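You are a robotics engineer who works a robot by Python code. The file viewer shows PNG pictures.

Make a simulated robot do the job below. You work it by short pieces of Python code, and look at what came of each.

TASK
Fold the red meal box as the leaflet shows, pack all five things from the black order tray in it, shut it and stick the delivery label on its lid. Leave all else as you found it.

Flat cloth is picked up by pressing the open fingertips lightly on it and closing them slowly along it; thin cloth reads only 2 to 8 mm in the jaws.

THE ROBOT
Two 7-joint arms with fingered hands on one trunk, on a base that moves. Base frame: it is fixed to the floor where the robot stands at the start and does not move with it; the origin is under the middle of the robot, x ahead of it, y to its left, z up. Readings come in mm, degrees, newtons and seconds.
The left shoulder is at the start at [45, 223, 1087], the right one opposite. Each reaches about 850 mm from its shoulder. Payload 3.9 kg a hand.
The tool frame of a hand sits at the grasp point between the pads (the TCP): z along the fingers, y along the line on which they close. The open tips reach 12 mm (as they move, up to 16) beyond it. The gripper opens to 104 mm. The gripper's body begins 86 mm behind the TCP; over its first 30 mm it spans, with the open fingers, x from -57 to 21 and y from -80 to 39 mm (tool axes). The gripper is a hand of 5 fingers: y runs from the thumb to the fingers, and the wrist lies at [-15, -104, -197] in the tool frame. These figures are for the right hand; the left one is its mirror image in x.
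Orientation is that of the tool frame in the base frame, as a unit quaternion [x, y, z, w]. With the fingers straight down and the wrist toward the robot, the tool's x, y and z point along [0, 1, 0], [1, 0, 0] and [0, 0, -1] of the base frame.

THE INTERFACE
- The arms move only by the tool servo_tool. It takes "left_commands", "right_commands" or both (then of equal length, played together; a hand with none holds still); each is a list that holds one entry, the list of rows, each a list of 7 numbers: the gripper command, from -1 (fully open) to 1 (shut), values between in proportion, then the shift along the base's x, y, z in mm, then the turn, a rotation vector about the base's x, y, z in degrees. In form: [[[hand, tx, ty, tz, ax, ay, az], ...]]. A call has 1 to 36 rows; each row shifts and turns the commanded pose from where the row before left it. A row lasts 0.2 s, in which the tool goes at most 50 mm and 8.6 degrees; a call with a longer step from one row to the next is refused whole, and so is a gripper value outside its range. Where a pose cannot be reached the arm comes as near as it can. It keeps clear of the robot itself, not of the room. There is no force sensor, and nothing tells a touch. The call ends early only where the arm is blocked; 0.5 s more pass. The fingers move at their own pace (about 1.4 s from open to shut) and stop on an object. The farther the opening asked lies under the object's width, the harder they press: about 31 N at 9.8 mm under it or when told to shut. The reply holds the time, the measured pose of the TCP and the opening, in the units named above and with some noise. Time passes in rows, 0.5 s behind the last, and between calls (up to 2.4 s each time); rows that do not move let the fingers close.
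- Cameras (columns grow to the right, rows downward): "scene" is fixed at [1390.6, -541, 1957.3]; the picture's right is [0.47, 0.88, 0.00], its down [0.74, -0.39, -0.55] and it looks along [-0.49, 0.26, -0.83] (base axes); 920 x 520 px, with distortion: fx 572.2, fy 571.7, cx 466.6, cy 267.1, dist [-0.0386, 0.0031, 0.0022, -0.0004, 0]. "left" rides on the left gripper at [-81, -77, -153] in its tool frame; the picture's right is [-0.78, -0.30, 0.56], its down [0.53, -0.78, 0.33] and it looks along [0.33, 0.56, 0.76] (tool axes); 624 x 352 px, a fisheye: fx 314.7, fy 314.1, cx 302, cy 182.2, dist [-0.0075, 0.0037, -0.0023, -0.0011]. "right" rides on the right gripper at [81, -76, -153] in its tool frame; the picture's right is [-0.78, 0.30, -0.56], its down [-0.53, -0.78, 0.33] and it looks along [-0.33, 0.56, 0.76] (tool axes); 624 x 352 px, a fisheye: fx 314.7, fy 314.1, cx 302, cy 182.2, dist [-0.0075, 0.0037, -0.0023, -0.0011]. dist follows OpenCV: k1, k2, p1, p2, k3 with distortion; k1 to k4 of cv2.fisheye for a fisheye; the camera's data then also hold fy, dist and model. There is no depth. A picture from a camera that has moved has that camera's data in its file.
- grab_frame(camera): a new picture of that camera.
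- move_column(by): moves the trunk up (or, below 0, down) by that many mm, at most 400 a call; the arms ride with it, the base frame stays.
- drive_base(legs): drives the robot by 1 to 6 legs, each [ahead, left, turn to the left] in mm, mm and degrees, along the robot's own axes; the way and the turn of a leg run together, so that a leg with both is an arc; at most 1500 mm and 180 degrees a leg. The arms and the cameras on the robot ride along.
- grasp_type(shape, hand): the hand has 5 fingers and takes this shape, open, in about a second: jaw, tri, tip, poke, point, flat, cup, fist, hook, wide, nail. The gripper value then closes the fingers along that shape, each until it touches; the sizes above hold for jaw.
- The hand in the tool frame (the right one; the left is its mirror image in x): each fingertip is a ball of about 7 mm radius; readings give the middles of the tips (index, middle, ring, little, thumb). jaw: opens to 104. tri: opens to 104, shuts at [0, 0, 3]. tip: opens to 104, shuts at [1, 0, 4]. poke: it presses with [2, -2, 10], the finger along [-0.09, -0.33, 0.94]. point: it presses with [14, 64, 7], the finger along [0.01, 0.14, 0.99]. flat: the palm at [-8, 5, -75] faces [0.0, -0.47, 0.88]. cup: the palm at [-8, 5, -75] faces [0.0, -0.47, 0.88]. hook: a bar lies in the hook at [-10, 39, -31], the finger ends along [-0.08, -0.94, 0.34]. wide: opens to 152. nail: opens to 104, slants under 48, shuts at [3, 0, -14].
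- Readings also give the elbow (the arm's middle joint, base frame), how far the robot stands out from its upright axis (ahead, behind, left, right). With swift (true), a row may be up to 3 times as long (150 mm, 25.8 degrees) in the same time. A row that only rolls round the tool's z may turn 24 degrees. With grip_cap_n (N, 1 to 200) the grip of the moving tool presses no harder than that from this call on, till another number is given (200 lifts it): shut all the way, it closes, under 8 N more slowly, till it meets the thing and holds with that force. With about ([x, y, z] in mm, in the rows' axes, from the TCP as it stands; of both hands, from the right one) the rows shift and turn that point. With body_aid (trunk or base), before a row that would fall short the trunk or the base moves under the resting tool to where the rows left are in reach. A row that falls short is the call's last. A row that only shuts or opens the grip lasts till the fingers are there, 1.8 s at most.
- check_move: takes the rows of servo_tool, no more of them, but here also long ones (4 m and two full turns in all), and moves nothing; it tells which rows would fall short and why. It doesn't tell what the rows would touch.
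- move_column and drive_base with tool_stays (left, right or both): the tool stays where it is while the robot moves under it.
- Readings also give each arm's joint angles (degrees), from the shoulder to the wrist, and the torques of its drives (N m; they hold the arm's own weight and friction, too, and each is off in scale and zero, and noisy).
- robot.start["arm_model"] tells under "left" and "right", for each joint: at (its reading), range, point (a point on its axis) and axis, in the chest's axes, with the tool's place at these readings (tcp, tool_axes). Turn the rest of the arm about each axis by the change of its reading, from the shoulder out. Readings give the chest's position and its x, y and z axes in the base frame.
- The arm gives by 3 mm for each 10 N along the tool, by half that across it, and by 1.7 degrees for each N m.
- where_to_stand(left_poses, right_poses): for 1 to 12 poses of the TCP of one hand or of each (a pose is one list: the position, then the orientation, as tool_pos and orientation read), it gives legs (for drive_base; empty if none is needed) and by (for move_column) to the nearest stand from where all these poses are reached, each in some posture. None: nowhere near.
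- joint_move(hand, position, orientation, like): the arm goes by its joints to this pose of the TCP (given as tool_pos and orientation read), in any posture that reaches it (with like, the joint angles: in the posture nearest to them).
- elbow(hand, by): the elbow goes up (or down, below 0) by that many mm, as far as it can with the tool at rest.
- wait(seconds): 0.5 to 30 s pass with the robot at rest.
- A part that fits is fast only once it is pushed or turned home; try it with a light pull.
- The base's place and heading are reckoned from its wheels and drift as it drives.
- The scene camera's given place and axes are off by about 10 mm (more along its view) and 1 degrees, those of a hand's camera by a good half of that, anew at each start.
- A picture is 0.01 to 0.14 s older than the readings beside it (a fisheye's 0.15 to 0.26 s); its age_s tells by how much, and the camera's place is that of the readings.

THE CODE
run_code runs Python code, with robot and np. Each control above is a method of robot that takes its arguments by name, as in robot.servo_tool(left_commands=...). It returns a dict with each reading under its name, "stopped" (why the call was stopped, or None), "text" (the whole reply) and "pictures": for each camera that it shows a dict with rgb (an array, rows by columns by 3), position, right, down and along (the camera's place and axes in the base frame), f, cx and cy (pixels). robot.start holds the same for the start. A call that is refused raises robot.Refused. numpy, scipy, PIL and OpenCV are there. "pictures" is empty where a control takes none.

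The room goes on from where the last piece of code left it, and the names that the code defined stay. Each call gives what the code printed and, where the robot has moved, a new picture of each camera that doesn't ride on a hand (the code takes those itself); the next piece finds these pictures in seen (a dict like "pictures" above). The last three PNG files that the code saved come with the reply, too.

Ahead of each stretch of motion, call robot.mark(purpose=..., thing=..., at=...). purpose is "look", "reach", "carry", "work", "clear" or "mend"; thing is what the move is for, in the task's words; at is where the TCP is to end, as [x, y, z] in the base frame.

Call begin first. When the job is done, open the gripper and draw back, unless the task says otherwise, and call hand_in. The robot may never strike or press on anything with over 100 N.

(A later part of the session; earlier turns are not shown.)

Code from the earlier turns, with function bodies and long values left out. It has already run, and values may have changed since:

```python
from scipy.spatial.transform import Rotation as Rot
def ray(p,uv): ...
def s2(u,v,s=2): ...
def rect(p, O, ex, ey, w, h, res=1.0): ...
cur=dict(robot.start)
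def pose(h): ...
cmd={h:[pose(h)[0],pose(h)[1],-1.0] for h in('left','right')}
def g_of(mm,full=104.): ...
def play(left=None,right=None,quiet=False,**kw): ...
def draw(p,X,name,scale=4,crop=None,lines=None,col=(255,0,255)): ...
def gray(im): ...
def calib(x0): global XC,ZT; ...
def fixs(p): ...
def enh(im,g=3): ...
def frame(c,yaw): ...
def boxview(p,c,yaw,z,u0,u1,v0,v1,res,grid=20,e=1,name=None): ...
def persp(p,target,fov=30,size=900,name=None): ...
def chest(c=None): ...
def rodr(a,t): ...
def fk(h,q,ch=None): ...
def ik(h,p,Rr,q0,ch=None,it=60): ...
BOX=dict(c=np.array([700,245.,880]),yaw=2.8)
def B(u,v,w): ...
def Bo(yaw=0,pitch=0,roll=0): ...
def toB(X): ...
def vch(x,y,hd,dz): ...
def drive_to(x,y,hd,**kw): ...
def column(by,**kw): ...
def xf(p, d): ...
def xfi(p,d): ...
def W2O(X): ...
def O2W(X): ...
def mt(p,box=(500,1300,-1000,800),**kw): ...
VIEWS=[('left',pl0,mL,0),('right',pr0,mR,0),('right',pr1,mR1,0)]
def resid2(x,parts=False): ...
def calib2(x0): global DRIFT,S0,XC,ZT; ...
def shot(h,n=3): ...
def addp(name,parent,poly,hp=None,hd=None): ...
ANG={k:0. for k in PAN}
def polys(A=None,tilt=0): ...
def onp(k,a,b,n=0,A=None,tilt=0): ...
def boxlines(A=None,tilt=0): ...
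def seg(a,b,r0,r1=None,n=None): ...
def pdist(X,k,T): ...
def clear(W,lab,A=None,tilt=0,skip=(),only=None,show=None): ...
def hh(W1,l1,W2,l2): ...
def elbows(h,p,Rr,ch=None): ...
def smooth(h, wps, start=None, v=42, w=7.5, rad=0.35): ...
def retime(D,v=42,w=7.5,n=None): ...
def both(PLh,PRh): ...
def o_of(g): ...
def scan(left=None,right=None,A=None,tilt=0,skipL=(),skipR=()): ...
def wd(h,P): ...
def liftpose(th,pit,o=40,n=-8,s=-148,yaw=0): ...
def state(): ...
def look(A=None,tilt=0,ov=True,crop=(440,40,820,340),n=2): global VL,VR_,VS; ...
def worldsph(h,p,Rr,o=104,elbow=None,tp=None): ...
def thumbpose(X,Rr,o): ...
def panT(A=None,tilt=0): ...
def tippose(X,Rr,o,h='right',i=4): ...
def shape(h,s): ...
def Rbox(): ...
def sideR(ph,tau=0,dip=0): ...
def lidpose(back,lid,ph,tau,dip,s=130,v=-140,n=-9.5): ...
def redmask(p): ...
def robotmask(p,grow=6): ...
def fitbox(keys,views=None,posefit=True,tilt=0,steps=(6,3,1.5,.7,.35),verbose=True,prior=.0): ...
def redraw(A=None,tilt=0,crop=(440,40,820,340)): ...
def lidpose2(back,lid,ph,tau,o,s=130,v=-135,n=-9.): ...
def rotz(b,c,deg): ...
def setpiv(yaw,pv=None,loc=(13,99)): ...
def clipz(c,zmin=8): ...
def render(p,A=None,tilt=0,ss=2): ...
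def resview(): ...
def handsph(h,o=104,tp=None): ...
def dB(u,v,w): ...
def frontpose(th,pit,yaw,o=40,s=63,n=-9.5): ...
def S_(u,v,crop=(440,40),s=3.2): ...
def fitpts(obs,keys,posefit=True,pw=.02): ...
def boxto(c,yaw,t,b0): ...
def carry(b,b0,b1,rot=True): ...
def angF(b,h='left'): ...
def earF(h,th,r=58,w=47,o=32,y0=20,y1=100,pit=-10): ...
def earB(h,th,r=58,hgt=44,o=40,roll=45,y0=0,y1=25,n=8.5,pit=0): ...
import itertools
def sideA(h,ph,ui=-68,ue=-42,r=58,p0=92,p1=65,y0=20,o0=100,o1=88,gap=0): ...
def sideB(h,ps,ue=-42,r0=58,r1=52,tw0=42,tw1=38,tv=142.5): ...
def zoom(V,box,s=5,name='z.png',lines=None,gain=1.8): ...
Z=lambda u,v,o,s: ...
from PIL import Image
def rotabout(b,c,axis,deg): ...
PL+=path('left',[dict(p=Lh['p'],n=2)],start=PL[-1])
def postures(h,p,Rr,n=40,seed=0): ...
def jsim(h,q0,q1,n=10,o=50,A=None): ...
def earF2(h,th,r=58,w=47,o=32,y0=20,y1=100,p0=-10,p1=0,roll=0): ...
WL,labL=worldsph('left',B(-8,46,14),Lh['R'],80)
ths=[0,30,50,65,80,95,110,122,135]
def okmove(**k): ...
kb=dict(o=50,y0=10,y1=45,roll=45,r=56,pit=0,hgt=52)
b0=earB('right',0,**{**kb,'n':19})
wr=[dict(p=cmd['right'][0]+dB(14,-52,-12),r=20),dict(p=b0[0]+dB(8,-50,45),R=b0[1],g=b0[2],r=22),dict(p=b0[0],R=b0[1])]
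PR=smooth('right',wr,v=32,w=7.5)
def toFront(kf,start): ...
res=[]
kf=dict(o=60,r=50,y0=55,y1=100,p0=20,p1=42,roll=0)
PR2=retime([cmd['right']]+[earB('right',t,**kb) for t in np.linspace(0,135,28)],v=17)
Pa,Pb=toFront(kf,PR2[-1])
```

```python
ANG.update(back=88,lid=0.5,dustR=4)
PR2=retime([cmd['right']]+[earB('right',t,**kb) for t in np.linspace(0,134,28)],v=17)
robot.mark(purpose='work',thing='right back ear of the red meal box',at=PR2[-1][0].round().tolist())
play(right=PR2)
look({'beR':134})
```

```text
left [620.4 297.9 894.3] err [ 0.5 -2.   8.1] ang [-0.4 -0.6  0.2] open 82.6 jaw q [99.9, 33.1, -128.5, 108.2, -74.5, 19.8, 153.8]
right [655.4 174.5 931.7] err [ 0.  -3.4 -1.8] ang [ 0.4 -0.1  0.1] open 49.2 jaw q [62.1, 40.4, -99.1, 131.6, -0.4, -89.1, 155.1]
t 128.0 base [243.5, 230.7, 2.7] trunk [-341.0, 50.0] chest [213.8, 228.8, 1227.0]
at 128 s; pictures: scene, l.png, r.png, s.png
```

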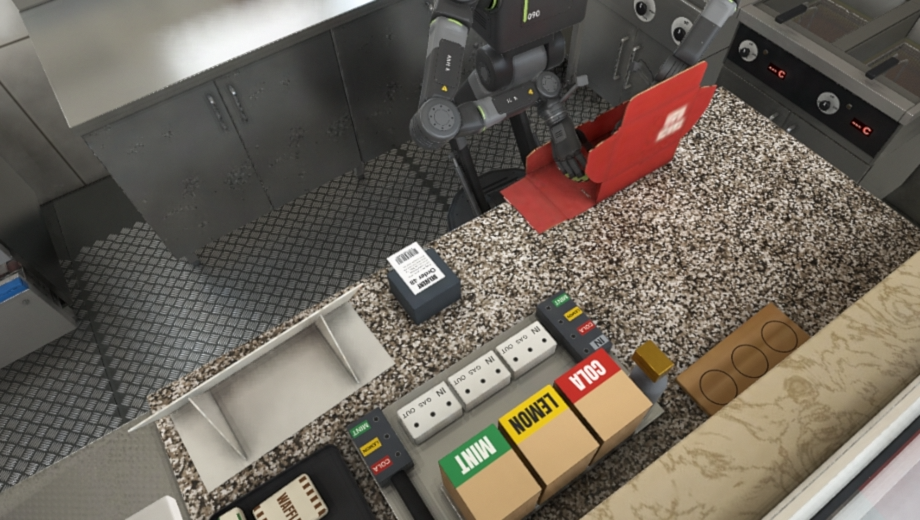

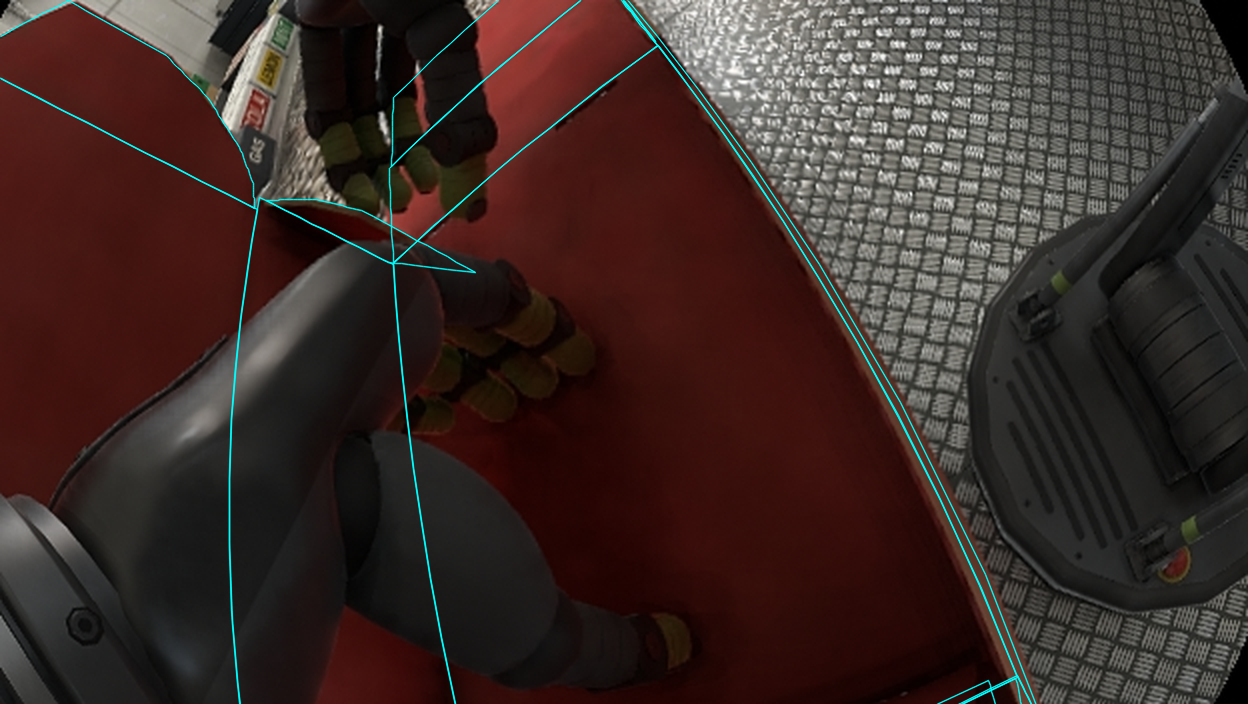

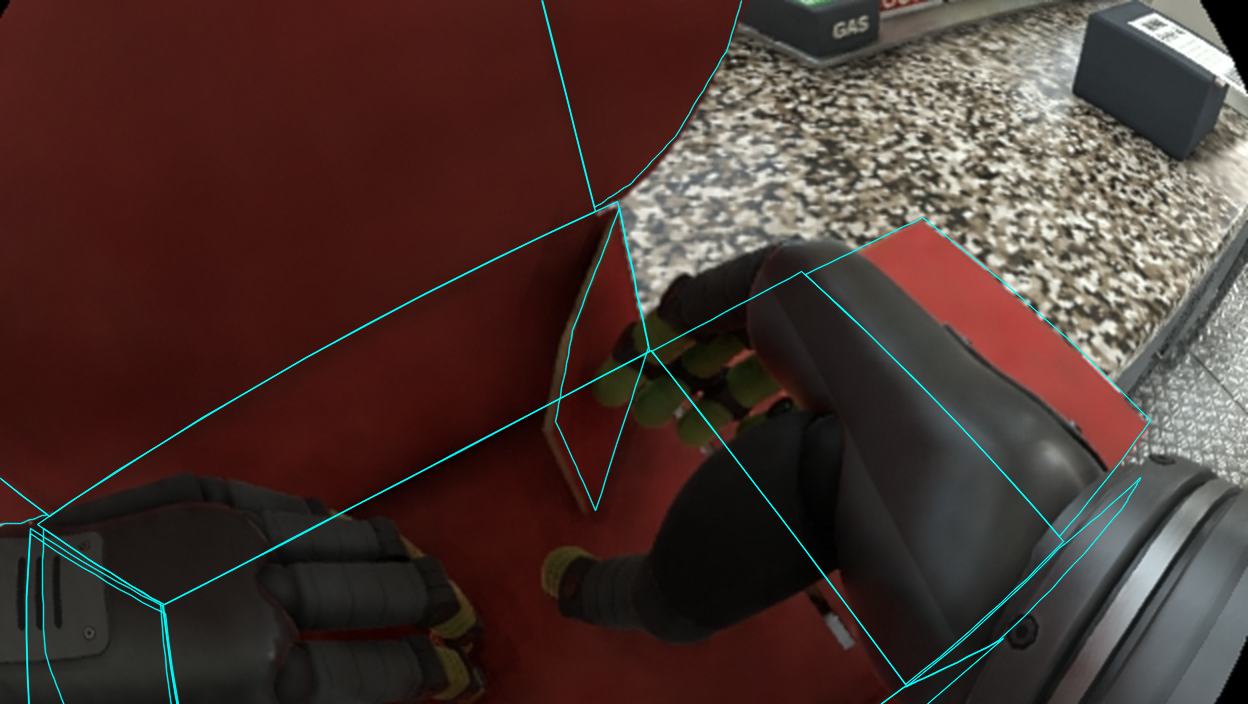

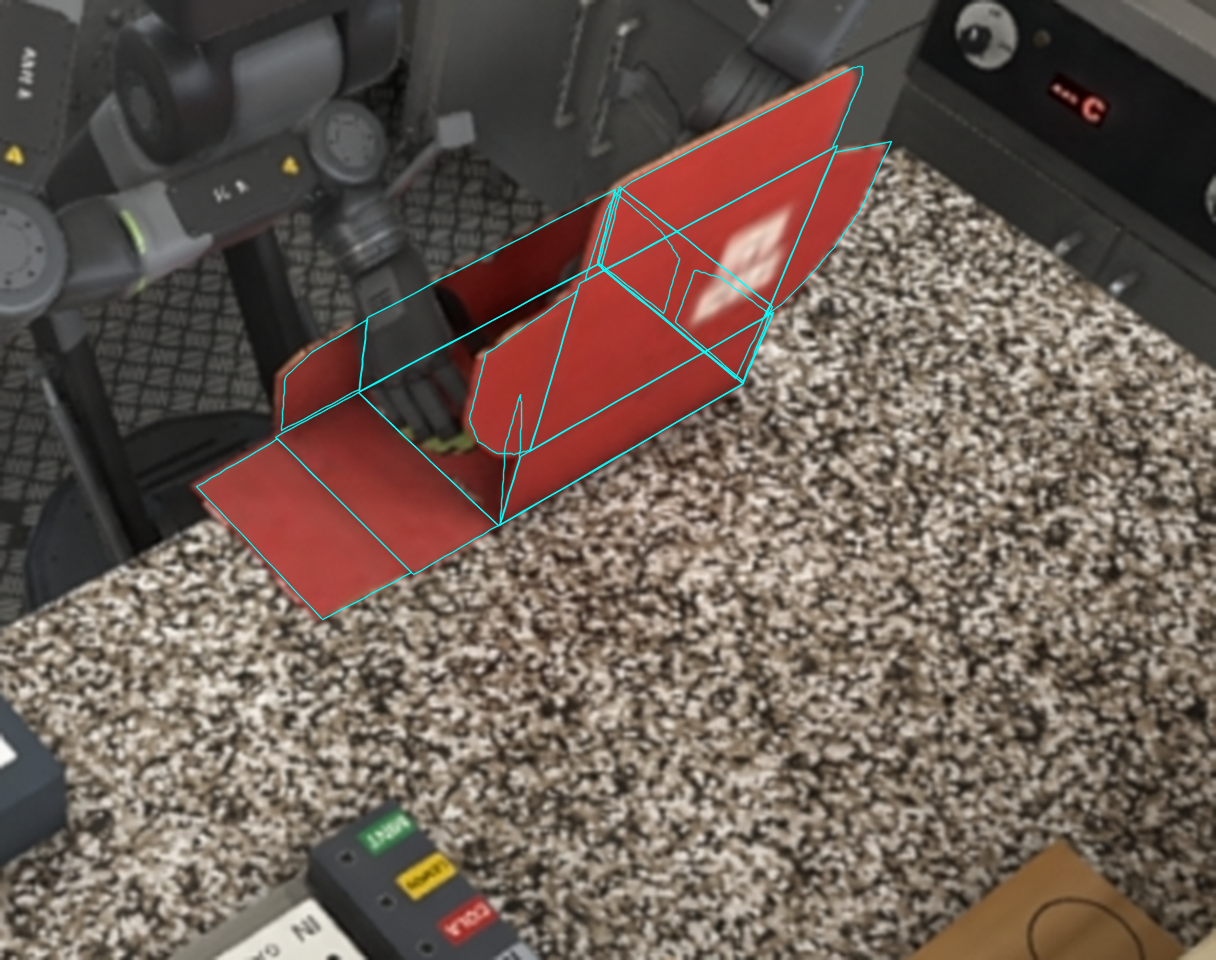

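```python
ANG.update(front=85,beR=92)
def toFront(kf,start):
    a0=earF2('right',0,**kf); a0[0]=a0[0]+dB(-14,0,0); c1=earB('right',110,**kb)
    w=[dict(p=c1[0]+[0,0,20],R=c1[1],r=12),dict(p=B(-25,-165,118),R=Rot.concatenate([c1[1],a0[1]]).mean(),r=25),dict(p=a0[0]+dB(-5,0,58),R=a0[1],g=a0[2],r=18),dict(p=a0[0])]
    Pa=smooth('right',w,start=start,v=40,w=8)
    Pb=retime([Pa[-1]]+[earF2('right',t,**kf) for t in np.linspace(0,134,28)],v=17,w=7.5)
    return Pa,Pb
for kf in [dict(o=60,r=50,y0=55,y1=100,p0=20,p1=42,roll=0),dict(o=60,r=50,y0=45,y1=95,p0=15,p1=35,roll=0)]:
    Pa,Pb=toFront(kf,cmd['right']); print(okmove(right=Pa+Pb), wd('right',Pa+Pb))
    s0=sideA('right',0,ui=-71,y0=10,gap=9)
    e1=earF2('right',112,**kf)
    w=[dict(p=e1[0]+[0,0,22],R=e1[1],r=14),dict(p=B(-45,-160,140),R=Bo(80,45),g=g_of(80),r=30),dict(p=B(-110,-275,75),R=Bo(45,70),g=g_of(96),r=50),dict(p=s0[0]+dB(-52,-10,22),R=Bo(15,90),g=s0[2],r=30),dict(p=s0[0]+dB(-25,-3,-3),R=s0[1],r=10),dict(p=s0[0],R=s0[1])]
    Pc=smooth('right',w,start=Pb[-1],v=46,w=8.3)
    print(okmove(right=Pa+Pb+Pc), wd('right',Pc))
```

```text
(True, 'every row is in reach') [270, 261, 256, 253, 253, 255, 256, 257, 256, 255, 253, 251, 255, 275, 290, 319, 348, 374, 398, 417, 434, 446]
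(True, 'every row is in reach') [422, 403, 390, 382, 380, 384, 392, 406, 424, 449, 477, 509, 545, 563]
(True, 'every row is in reach') [269, 260, 254, 250, 248, 247, 246, 244, 241, 237, 234, 237, 256, 273, 299, 325, 350, 372, 392, 408, 421]
(True, 'every row is in reach') [398, 391, 388, 382, 380, 383, 392, 405, 424, 448, 477, 509, 545, 563]
at 128 s; pictures: scene
```

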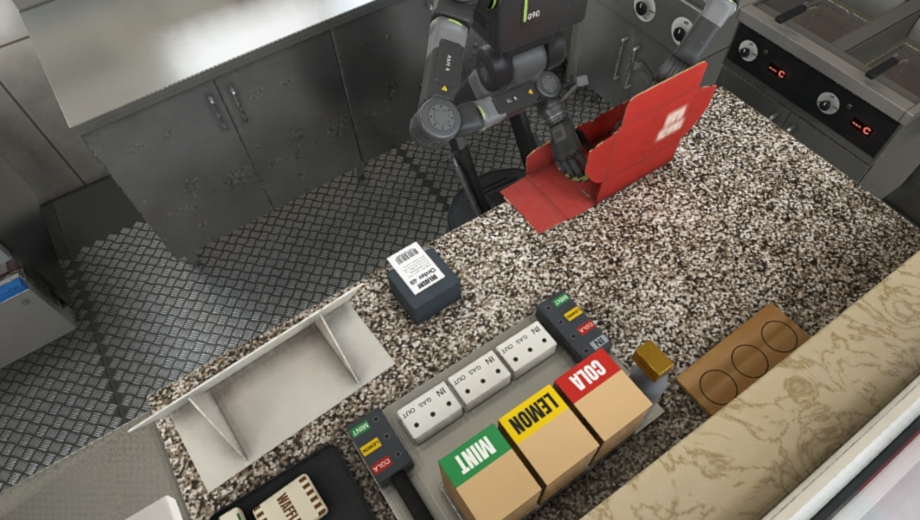

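```python
kf=dict(o=60,r=50,y0=55,y1=100,p0=20,p1=42,roll=0)
Pa,Pb=toFront(kf,cmd['right'])
robot.mark(purpose='reach',thing='right front ear of the red meal box',at=Pa[-1][0].round().tolist())
r=play(right=Pa,quiet=True)
if not r['stopped']:
    V1=shot('right',1); draw(V1,None,'z1.png',2,lines=boxlines())
    robot.mark(purpose='work',thing='right front ear of the red meal box',at=Pb[-1][0].round().tolist())
    play(right=Pb)
VL=shot('left',2); VR_=shot('right',2); VS=shot('scene',2); ln=boxlines({'feR':134})
draw(VL,None,'l.png',2,lines=ln); draw(VR_,None,'r.png',2,lines=ln)
```

```text
left [620.7 296.6 894.8] err [ 0.8 -3.3  8.6] ang [ 0.  -0.1  0.1] open 79.9 jaw q [102.4, 32.7, -129.2, 109.2, -72.8, 20.2, 153.9]
right [591.1 172.7 952.7] err [-0.5 -1.7 -1.7] ang [-0.1 -0.   0. ] open 59.4 jaw q [93.6, 47.2, -129.7, 99.2, 12.1, 51.9, 50.8]
t 135.2 base [243.6, 230.7, 2.7] trunk [-341.0, 50.0] chest [216.2, 228.5, 1217.1]
at 135 s; pictures: scene, z1.png, l.png, r.png
```

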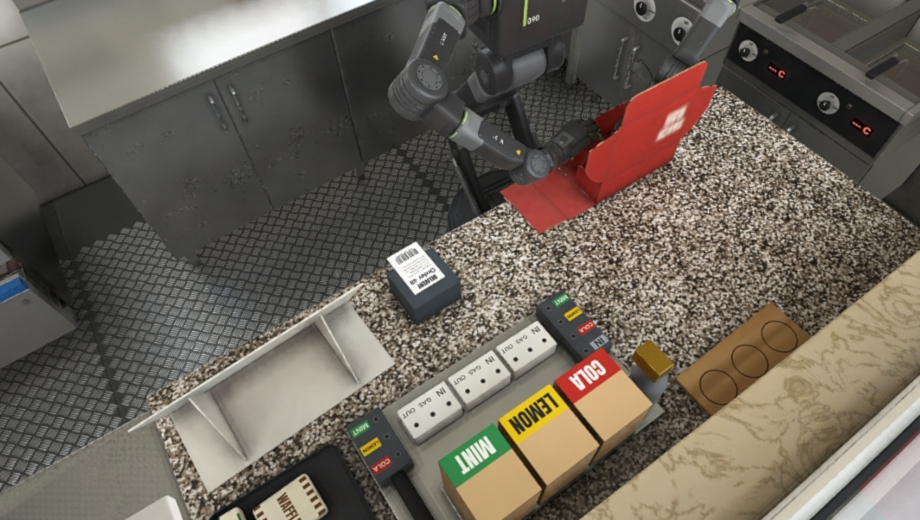

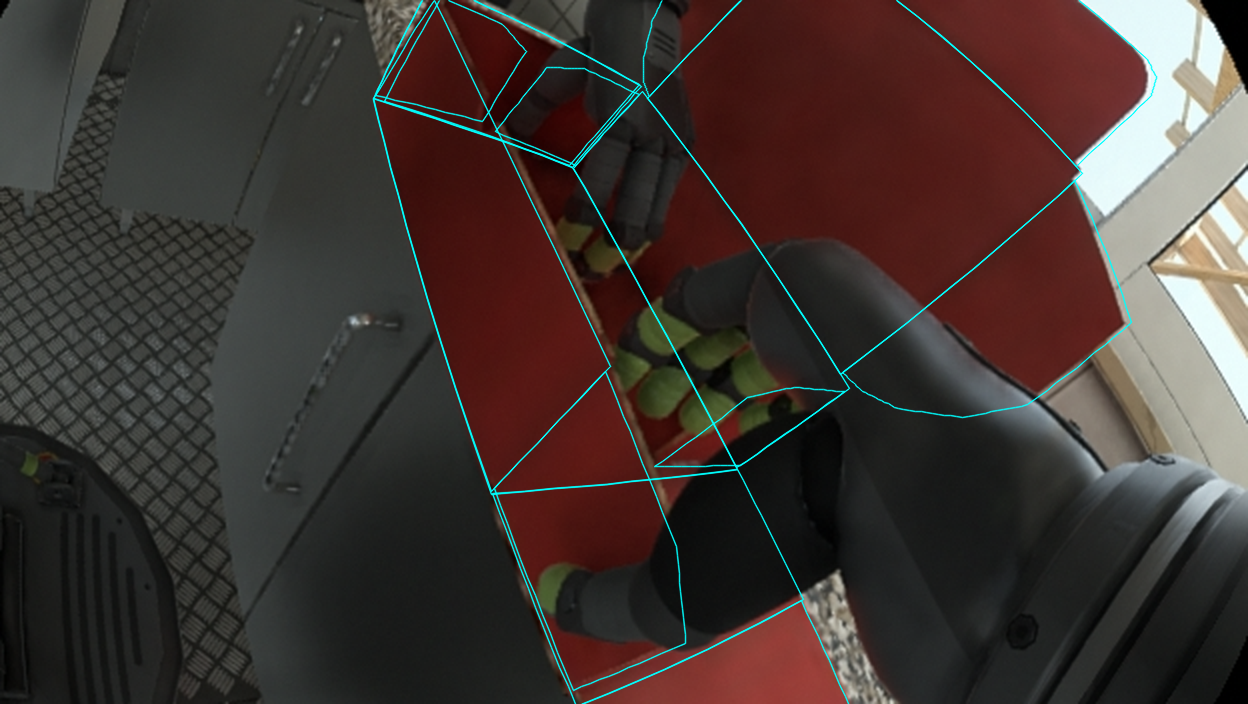

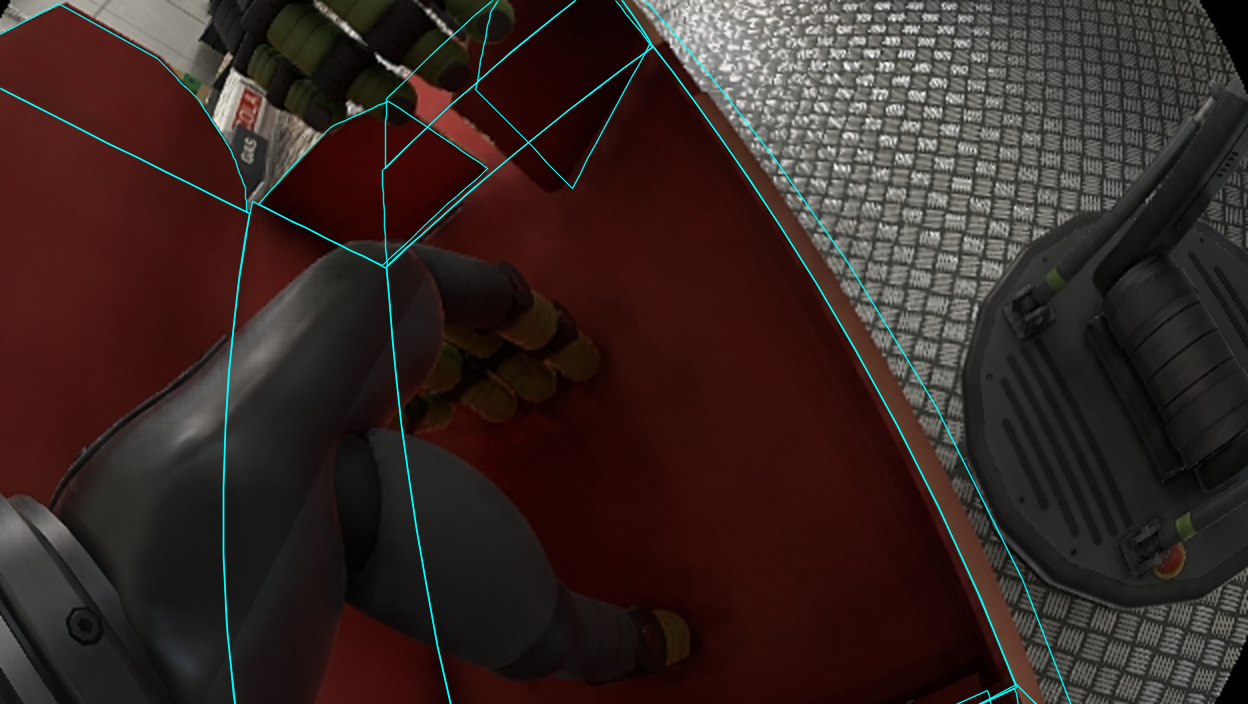

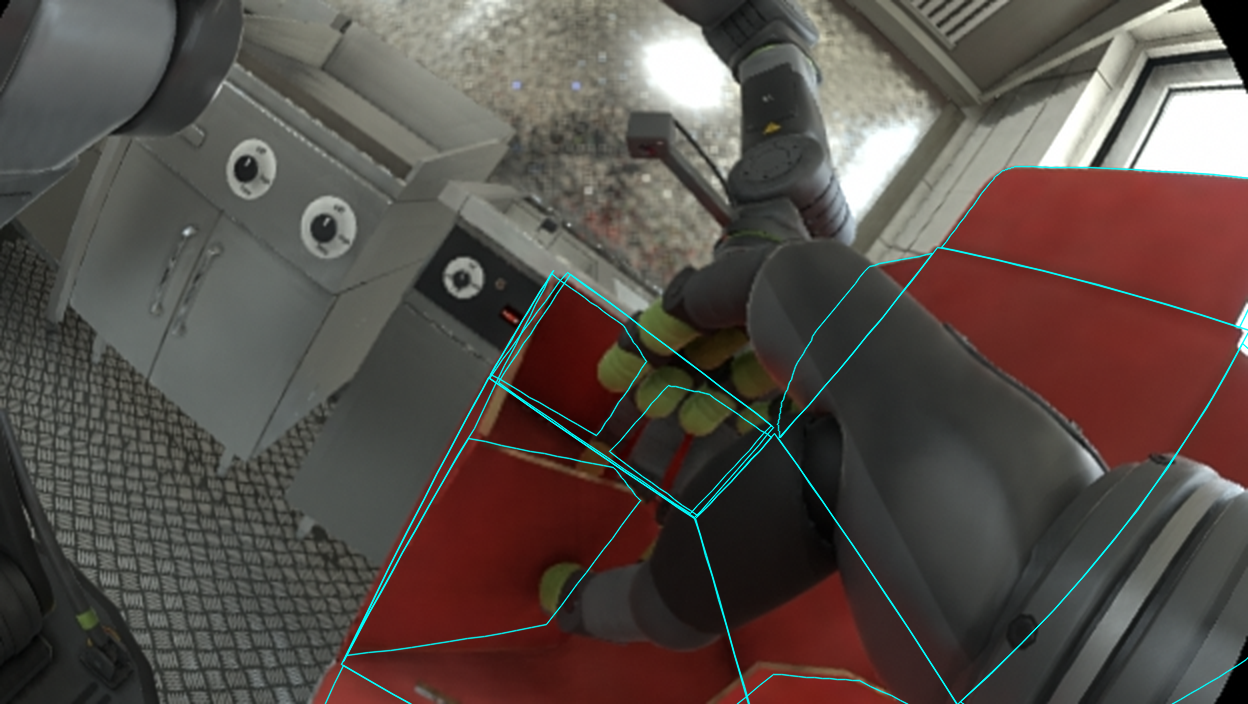

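```python
ANG.update(front=87,feR=88)
nrm=np.array([1,0.0933,0]); nrm/=np.linalg.norm(nrm)
for uv in [(390,322),(295,488),(435,335),(245,615)]:
    d=ray(V1,s2(*uv))[0]; P0=np.array([607.7+25,0,0]); t=((P0-V1['position'])@nrm)/(d@nrm); X=V1['position']+t*d; print(X.round(),toB(X).round())
s0=sideA('right',0,ui=-71,y0=10,gap=9)
e1=earF2('right',112,**kf)
w=[dict(p=e1[0]+[0,0,22],R=e1[1],r=14),dict(p=B(-45,-160,140),R=Bo(80,45),g=g_of(80),r=30),dict(p=B(-110,-275,75),R=Bo(45,70),g=g_of(96),r=50),dict(p=s0[0]+dB(-52,-10,22),R=Bo(15,90),g=s0[2],r=30),dict(p=s0[0]+dB(-25,-3,-3),R=s0[1],r=10),dict(p=s0[0],R=s0[1])]
Pc=smooth('right',w,v=46,w=8.3)
scan(right=Pc,A=[{'feR':115},{'feR':100},{'feR':92}])
phs=[0,10,20,30,40,50,60,70,80,90]
P=[sideA('right',p,ui=-71,y0=10) for p in phs]
scan(right=P,A=[{'sideR':p} for p in phs],skipR=[('tip0','inR')])
```

```text
[603. 320. 750.] [ -22.   66. -130.]
[603. 314. 492.] [ -22.   60. -388.]
[607. 271. 798.] [-23.  16. -82.]
[607. 278. 149.] [ -23.   23. -731.]
0 r [-40, -96, 95] (6.9, 'tip4', 'feR') tab 63 hh (64.8, 'f0', 'tip1')
1 r [-42, -131, 120] (30.8, 'tip4', 'feR') tab 83 hh (109.3, 'palm', 'tip1')
2 r [-49, -163, 133] (57.4, 'tip4', 'feR') tab 91 hh (146.2, 'f0', 'tip1')
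3 r [-60, -186, 125] (75.8, 'tip4', 'sideR') tab 82 hh (166.1, 'f0', 'tip0')
4 r [-72, -207, 113] (60.3, 'tip4', 'inR') tab 71 hh (182.7, 'f0', 'tip0')
5 r [-84, -229, 101] (46.5, 'tip4', 'inR') tab 65 hh (201.9, 'f0', 'tip0')
6 r [-95, -249, 88] (36.9, 'tip4', 'inR') tab 63 hh (222.0, 'f0', 'tip0')
7 r [-105, -265, 71] (31.0, 'tip4', 'inR') tab 62 hh (238.0, 'f0', 'tip0')
8 r [-111, -276, 49] (33.3, 'tip4', 'inR') tab 65 hh (249.4, 'f0', 'tip0')
9 r [-115, -282, 22] (46.8, 'tip4', 'inR') tab 66 hh (256.2, 'f0', 'tip0')
10 r [-118, -286, -6] (45.6, 'tip1', 'inR') tab 66 hh (263.0, 'f0', 'tip0')
11 r [-121, -289, -34] (28.9, 'tip1', 'inR') tab 57 hh (272.0, 'f0', 'tip0')
12 r [-110, -289, -65] (18.4, 'tip1', 'inR') tab 48 hh (275.1, 'f0', 'tip0')
13 r [-71, -282, -75] (9.6, 'f1', 'inR') tab 10 hh (260.8, 'f0', 'tip0')
0 r [-71, -282, -66] (0.6, 'f1', 'inR') tab 10 hh (258.8, 'f0', 'tip0')
1 r [-73, -283, -40] (1.7, 'f0', 'inR') tab 15 hh (254.2, 'f0', 'tip0')
2 r [-74, -280, -15] (2.2, 'f0', 'inR') tab 19 hh (247.7, 'f0', 'tip0')
3 r [-75, -273, 9] (3.0, 'f0', 'inR') tab 22 hh (239.3, 'f0', 'tip0')
4 r [-75, -263, 32] (4.0, 'f0', 'inR') tab 24 hh (229.1, 'f0', 'tip0')
5 r [-75, -249, 52] (5.0, 'f0', 'inR') tab 24 hh (217.0, 'f0', 'tip0')
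6 r [-69, -232, 69] (5.8, 'f0', 'inR') tab 24 hh (202.3, 'f0', 'tip0')
7 r [-59, -213, 83] (6.4, 'f0', 'inR') tab 29 hh (184.9, 'f0', 'tip0')
8 r [-48, -191, 93] (4.1, 'tip1', 'inR') tab 32 hh (164.8, 'f0', 'tip1')
9 r [-36, -167, 100] (0.7, 'tip1', 'inR') tab 46 hh (143.0, 'f0', 'tip1')
at 135 s; pictures: none, as the robot has not moved
```

```python
print([v[0] for v in VIEWS]); 
names=[n for n in ['PR0','PR1','PR2','PR3','PL0','PL1','PL2','PL3'] if n in globals()]; print(names)
ims=[]
ex=np.array([0.0933,-1,0]); ex/=np.linalg.norm(ex)
for n in names+['V1']:
    V=globals()[n]
    if not isinstance(V,dict): continue
    ims.append(rect(V,[607.7+12-0.0933*700,700,900],ex,[0,0,-1],1600,500,0.38)); print(n,V['position'].round())
while len(ims)%2: ims.append(ims[0]*0)
Image.fromarray(np.vstack([np.hstack(ims[i:i+2]) for i in range(0,len(ims),2)])).save('z1.png')
```

```text
['left', 'right', 'right', 'right', 'left']
['PR0', 'PR1', 'PR2', 'PR3', 'PL1']
PR0 [ 400. -107. 1234.]
PR1 [ 536. -527. 1162.]
PR3 [ 671. -149. 1240.]
PL1 [ 687.  356. 1393.]
V1 [ 429.   21. 1059.]
at 135 s; pictures: z1.png
```

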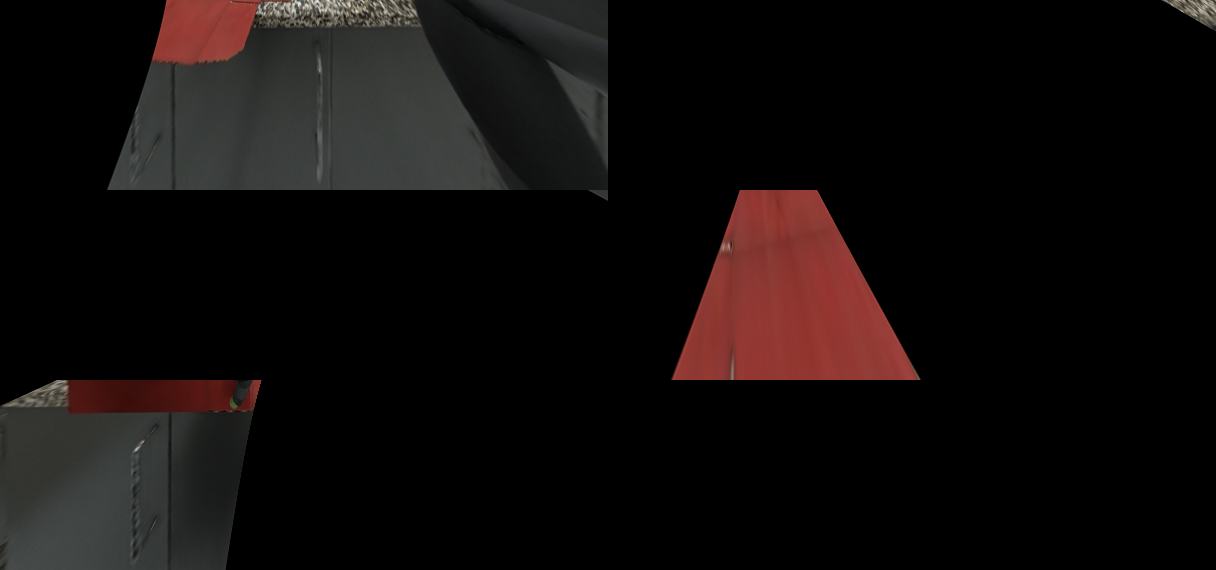

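```python
robot.mark(purpose='reach',thing='right side wall of the red meal box',at=Pc[-1][0].round().tolist())
play(right=Pc)
look()
```

```text
left [620.3 296.6 894.8] err [ 0.4 -3.3  8.6] ang [ 0.1 -0.3  0.2] open 80.2 jaw q [102.4, 32.6, -129.3, 109.1, -72.9, 20.1, 154.1]
right [591.2 -32.4 803.6] err [-0.6 -1.6 -1.5] ang [0.1 0.3 0.4] open 98.1 jaw q [14.4, 43.0, -87.8, 64.6, 68.8, 107.5, -18.0]
t 139.1 base [243.5, 230.8, 2.7] trunk [-332.0, 60.0] chest [213.1, 227.5, 1217.0]
at 139 s; pictures: scene, l.png, r.png, s.png
```

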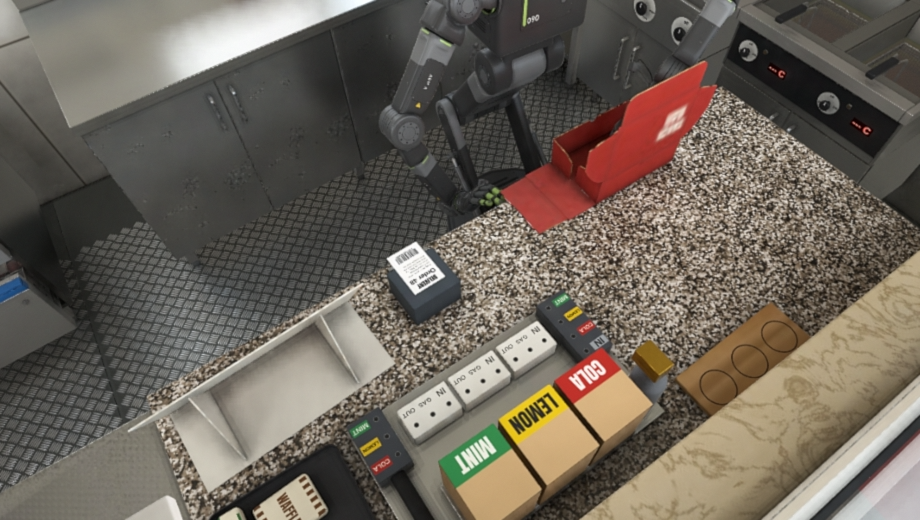

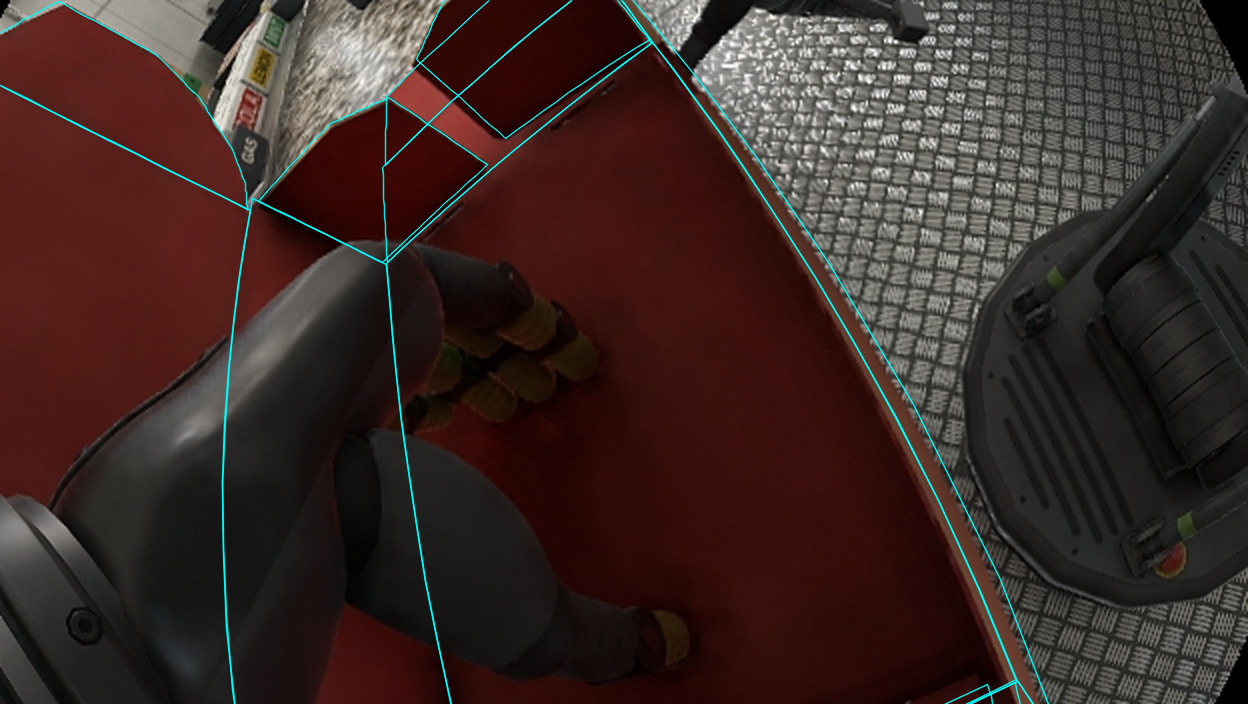

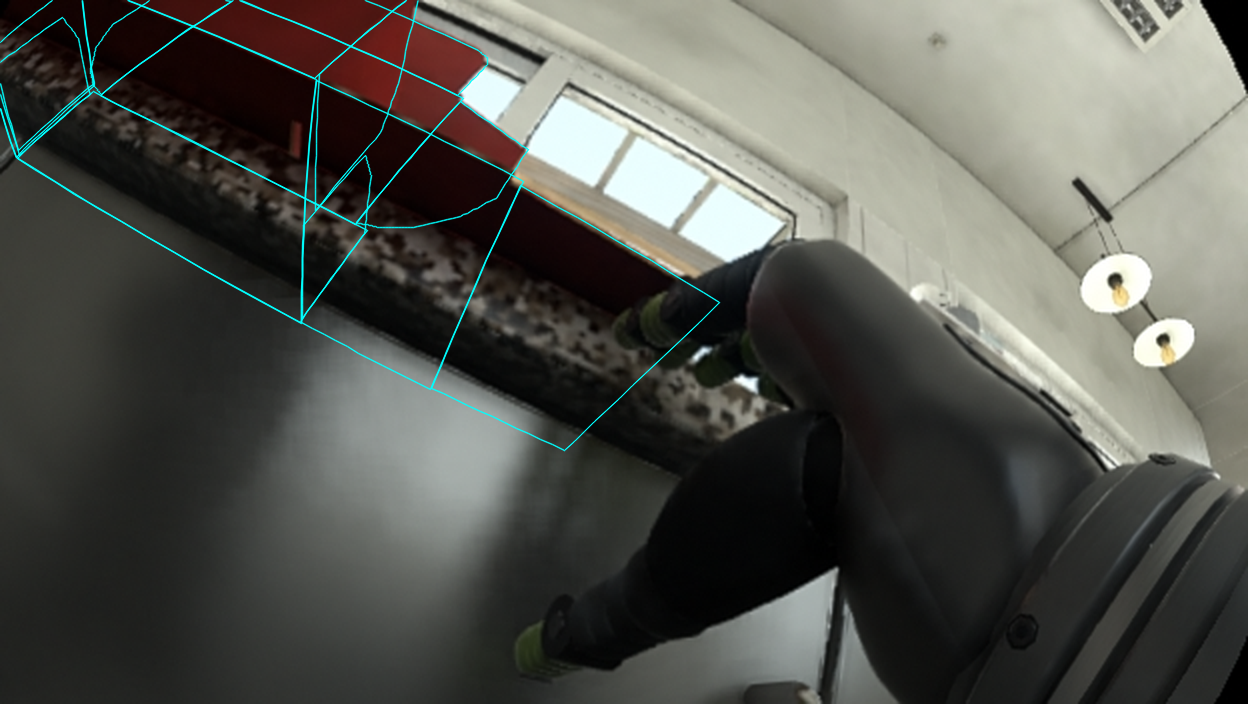

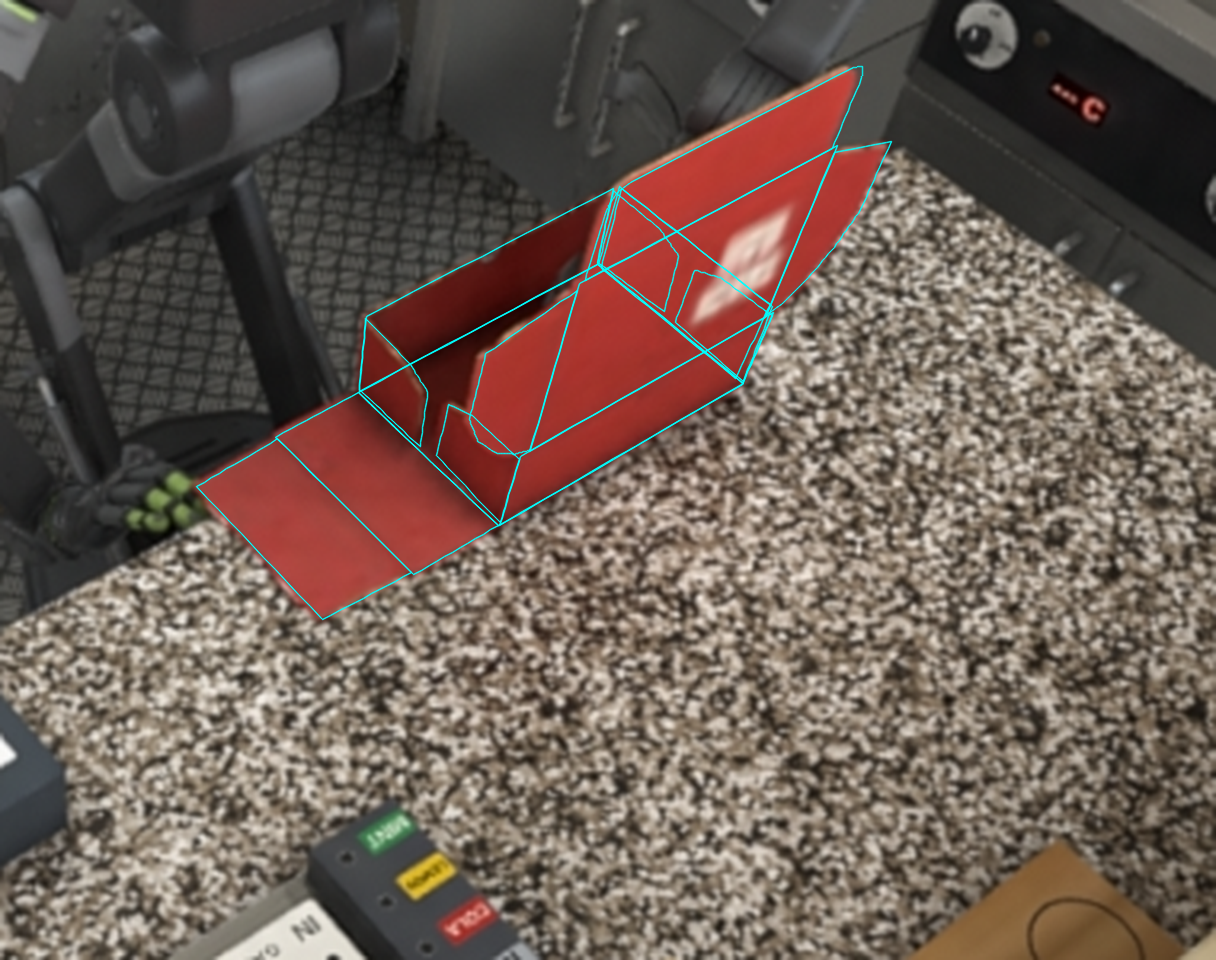

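```python
def sideB(h,ps,ue=-42,r0=58,r1=52,tw0=42,tw1=38,tv=144.5,c=(131.5,86.5)):
    s=1 if h=='left' else -1; t=np.radians(ps); k=np.clip((ps-90)/90,0,1); r=r0+(r1-r0)*k
    F=np.array(c)+r*np.array([-np.sin(t),np.cos(t)])+12.5*np.array([np.cos(t),np.sin(t)])
    T=np.array([tv,tw0+(tw1-tw0)*k]); d=F-T; dist=np.linalg.norm(d)
    pit=np.degrees(np.arctan2(d[1],-d[0])); pit=min(pit,65); o=min(104,dist-15)
    Rr=Bo(-s*90,pit)
    return [tippose(B(ue,s*F[0],F[1]),Rr,o,h,0),Rr,g_of(o)]
P2=retime([cmd['right']]+[sideA('right',p,ui=-71,y0=10) for p in np.linspace(0,88,31)],v=24,w=7.3)
P3=retime([P2[-1]]+[sideB('right',p) for p in np.linspace(0,100,21)],v=15,w=6.5)
ok=okmove(right=P2+P3); print(ok)
if ok[0]:
    robot.mark(purpose='work',thing='right side wall of the red meal box',at=sideB('right',180)[0].round().tolist())
    play(right=P2+P3,grip_cap_n=20)
look({'sideR':90,'inR':100})
```

```text
(True, 'every row is in reach')
left [620.5 296.6 894.8] err [ 0.6 -3.3  8.6] ang [ 0.  -0.3  0.1] open 80.2 jaw q [102.5, 32.7, -129.2, 109.2, -72.8, 20.2, 154.0]
right [611.  141.3 949.1] err [ 2.9 -2.7  0.7] ang [-0.  -0.1  0. ] open 64.3 jaw q [79.4, 59.6, -105.0, 104.8, -17.8, 41.9, 78.2]
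t 143.8 base [243.5, 230.8, 2.7] trunk [-332.0, 60.0] chest [216.4, 227.6, 1216.5]
at 144 s; pictures: scene, l.png, r.png, s.png
```

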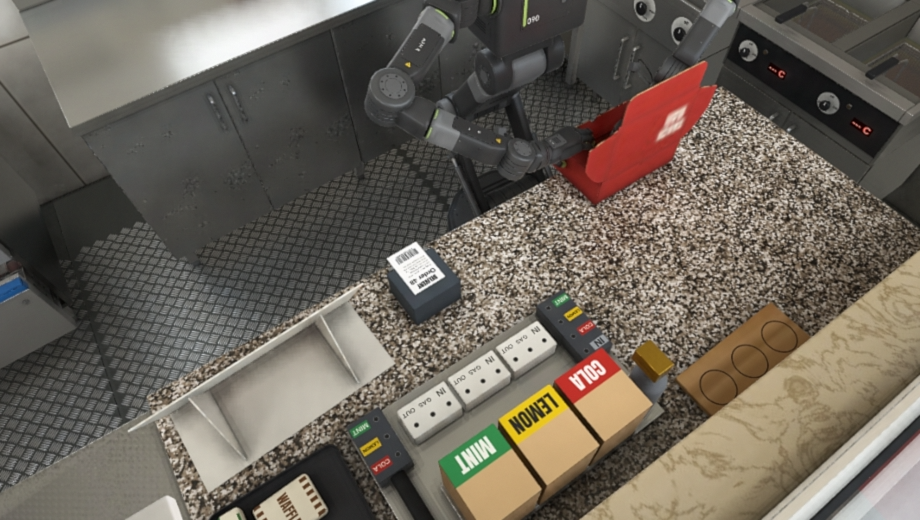

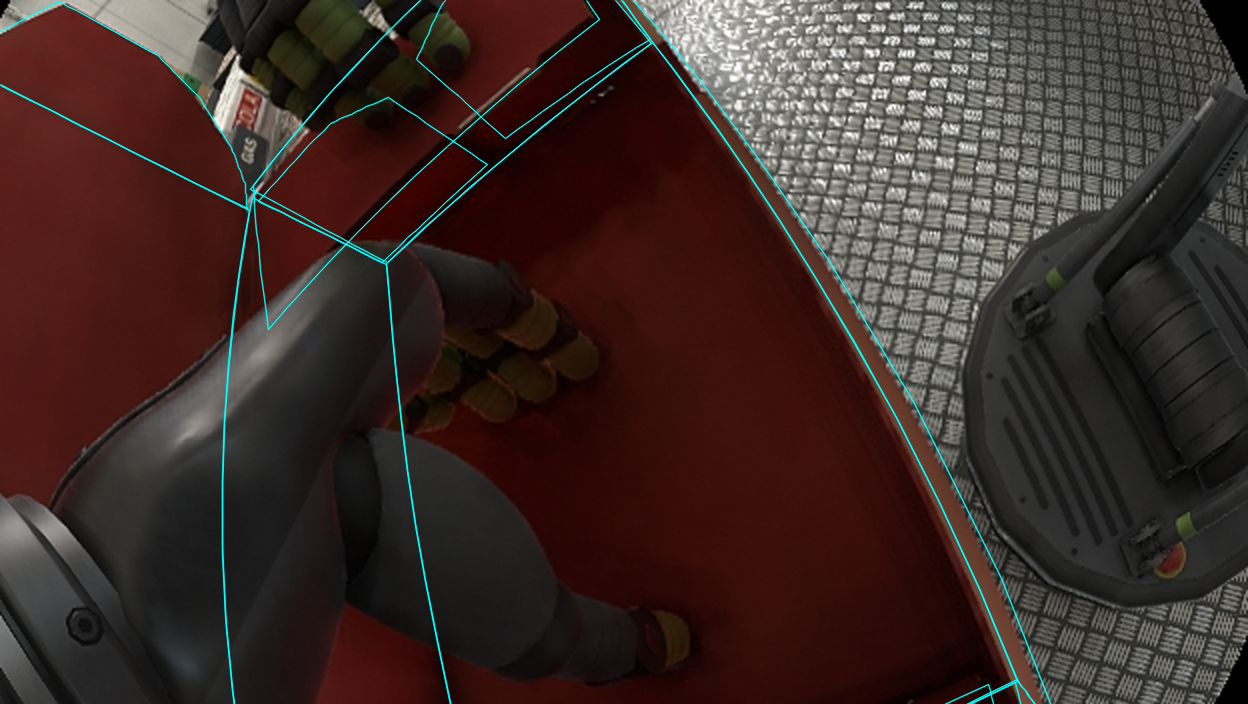

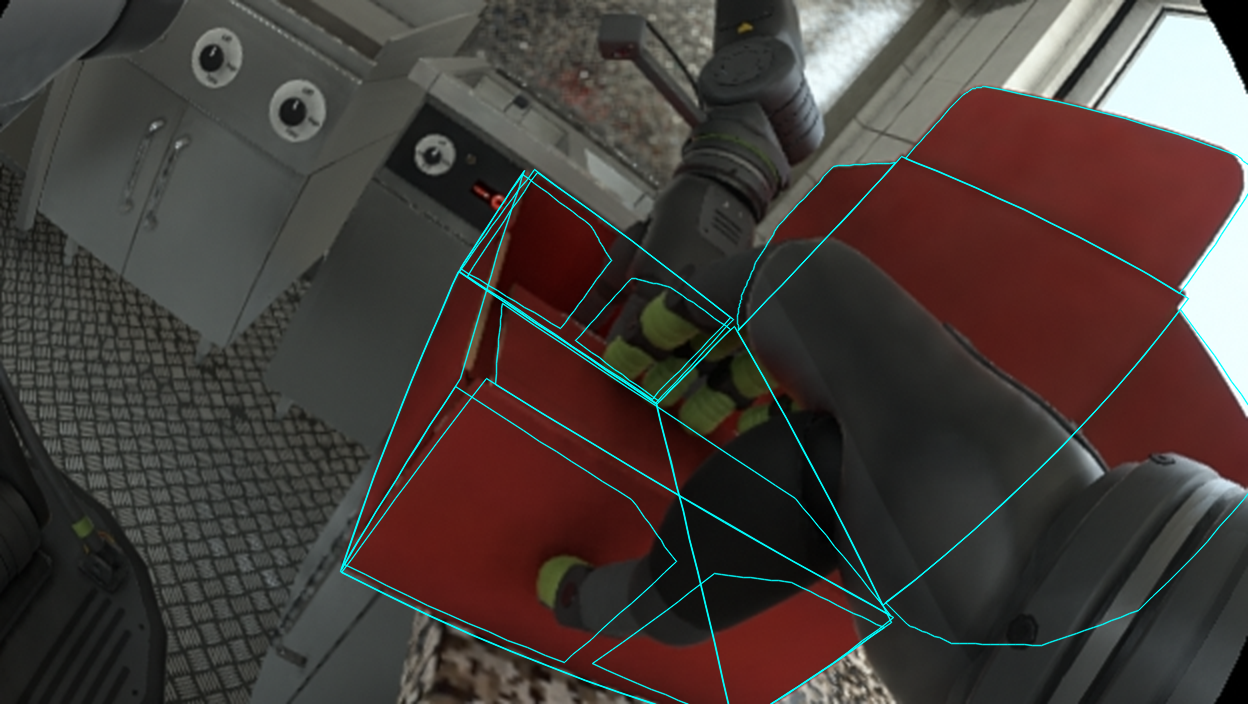

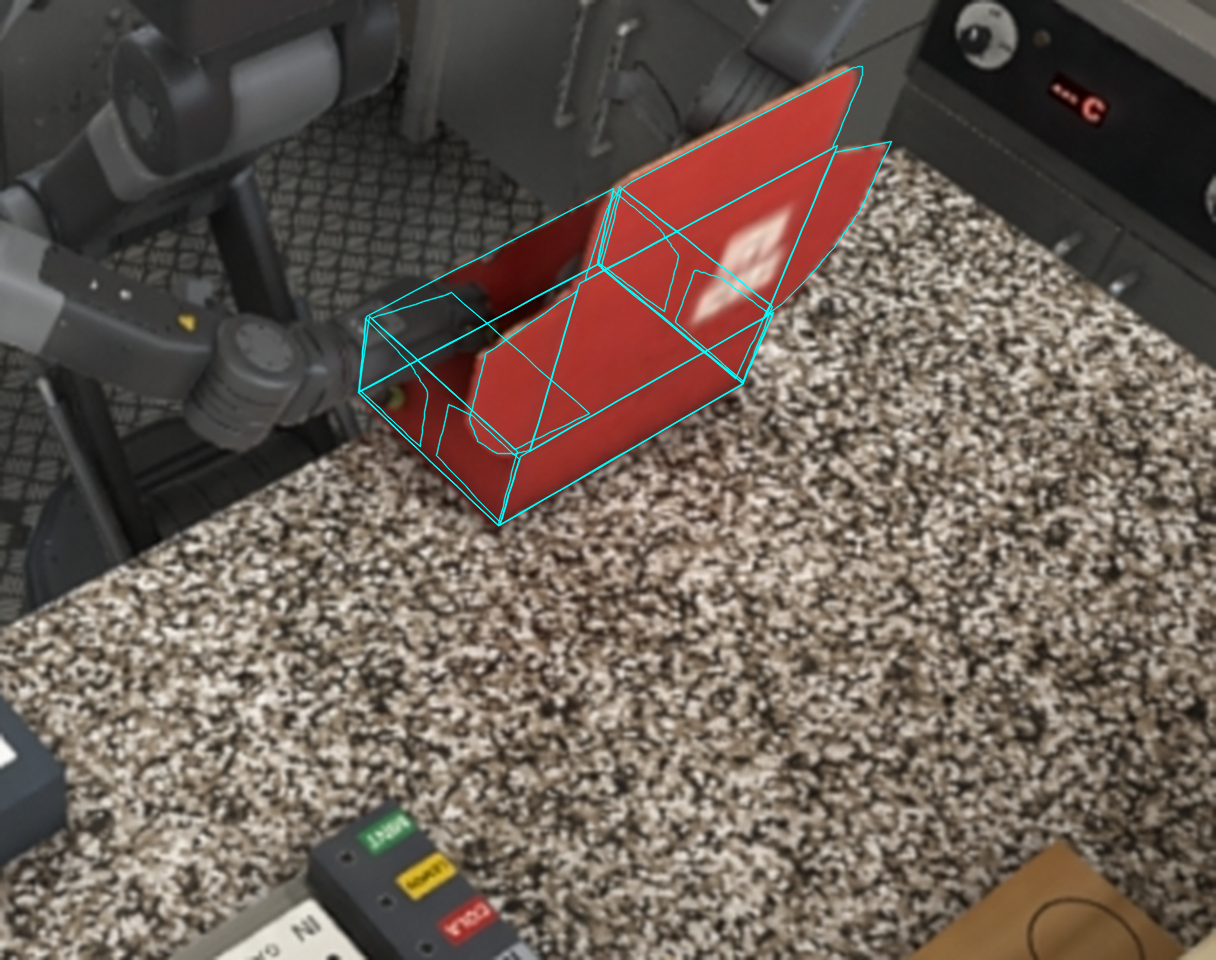

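```python
Pa=retime([cmd['right']]+[sideB('right',p) for p in np.linspace(105,156,11)],v=11,w=6.0)
b=Pa[-1]; pit0=np.degrees(np.arccos(-b[1].apply([0,0,1])[2])); print(toB(b[0]),o_of(b[2]),pit0)
w0=toB(b[0])[2]
Pb=[[B(-36,-126.5,w0),Bo(90,pit0),g_of(22)],[B(-36,-129.5,w0+1),Bo(90,pit0+3),g_of(12)],[B(-36,-131,w0+2),Bo(90,pit0+6),1.0],[B(-36,-131,w0+2.5),Bo(90,pit0+8),1.0],[B(-36,-131,w0+2.5),Bo(90,pit0+8),1.0]]
r=play(right=Pa+Pb,grip_cap_n=200)
look({'sideR':90,'inR':178})
zoom(VL,(150,0,350,140),6,'z1.png',gain=2.6)
p,Rr=pose('right'); print([toB(p+Rr.apply(t)).round(1) for t in np.array(cur['right_fingertips'])])
```

```text
[ -36.  -121.2   44.6] 31.356647575480213 4.393886031614945
left [620.4 296.2 893.7] err [ 0.5 -3.7  7.5] ang [ 0.  -0.3  0.1] open 79.2 jaw q [102.5, 32.6, -129.2, 109.2, -72.8, 20.2, 154.0]
right [610.8 121.4 925.1] err [ 0.5 -1.8 -2.2] ang [-0.2  0.2  0.1] open 35.4 jaw q [98.8, 54.3, -123.1, 110.0, -39.2, 34.5, 102.7]
t 146.5 base [243.5, 230.8, 2.7] trunk [-332.0, 60.0] chest [215.6, 228.4, 1216.3]
[array([ -41.2, -104.9,   47.5]), array([ -24.2, -104.6,   46.9]), array([  -8.7, -102.9,   50.5]), array([   7.2, -110.5,   61.5]), array([ -36.7, -144.1,   41. ])]
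at 147 s; pictures: scene, r.png, s.png, z1.png
```

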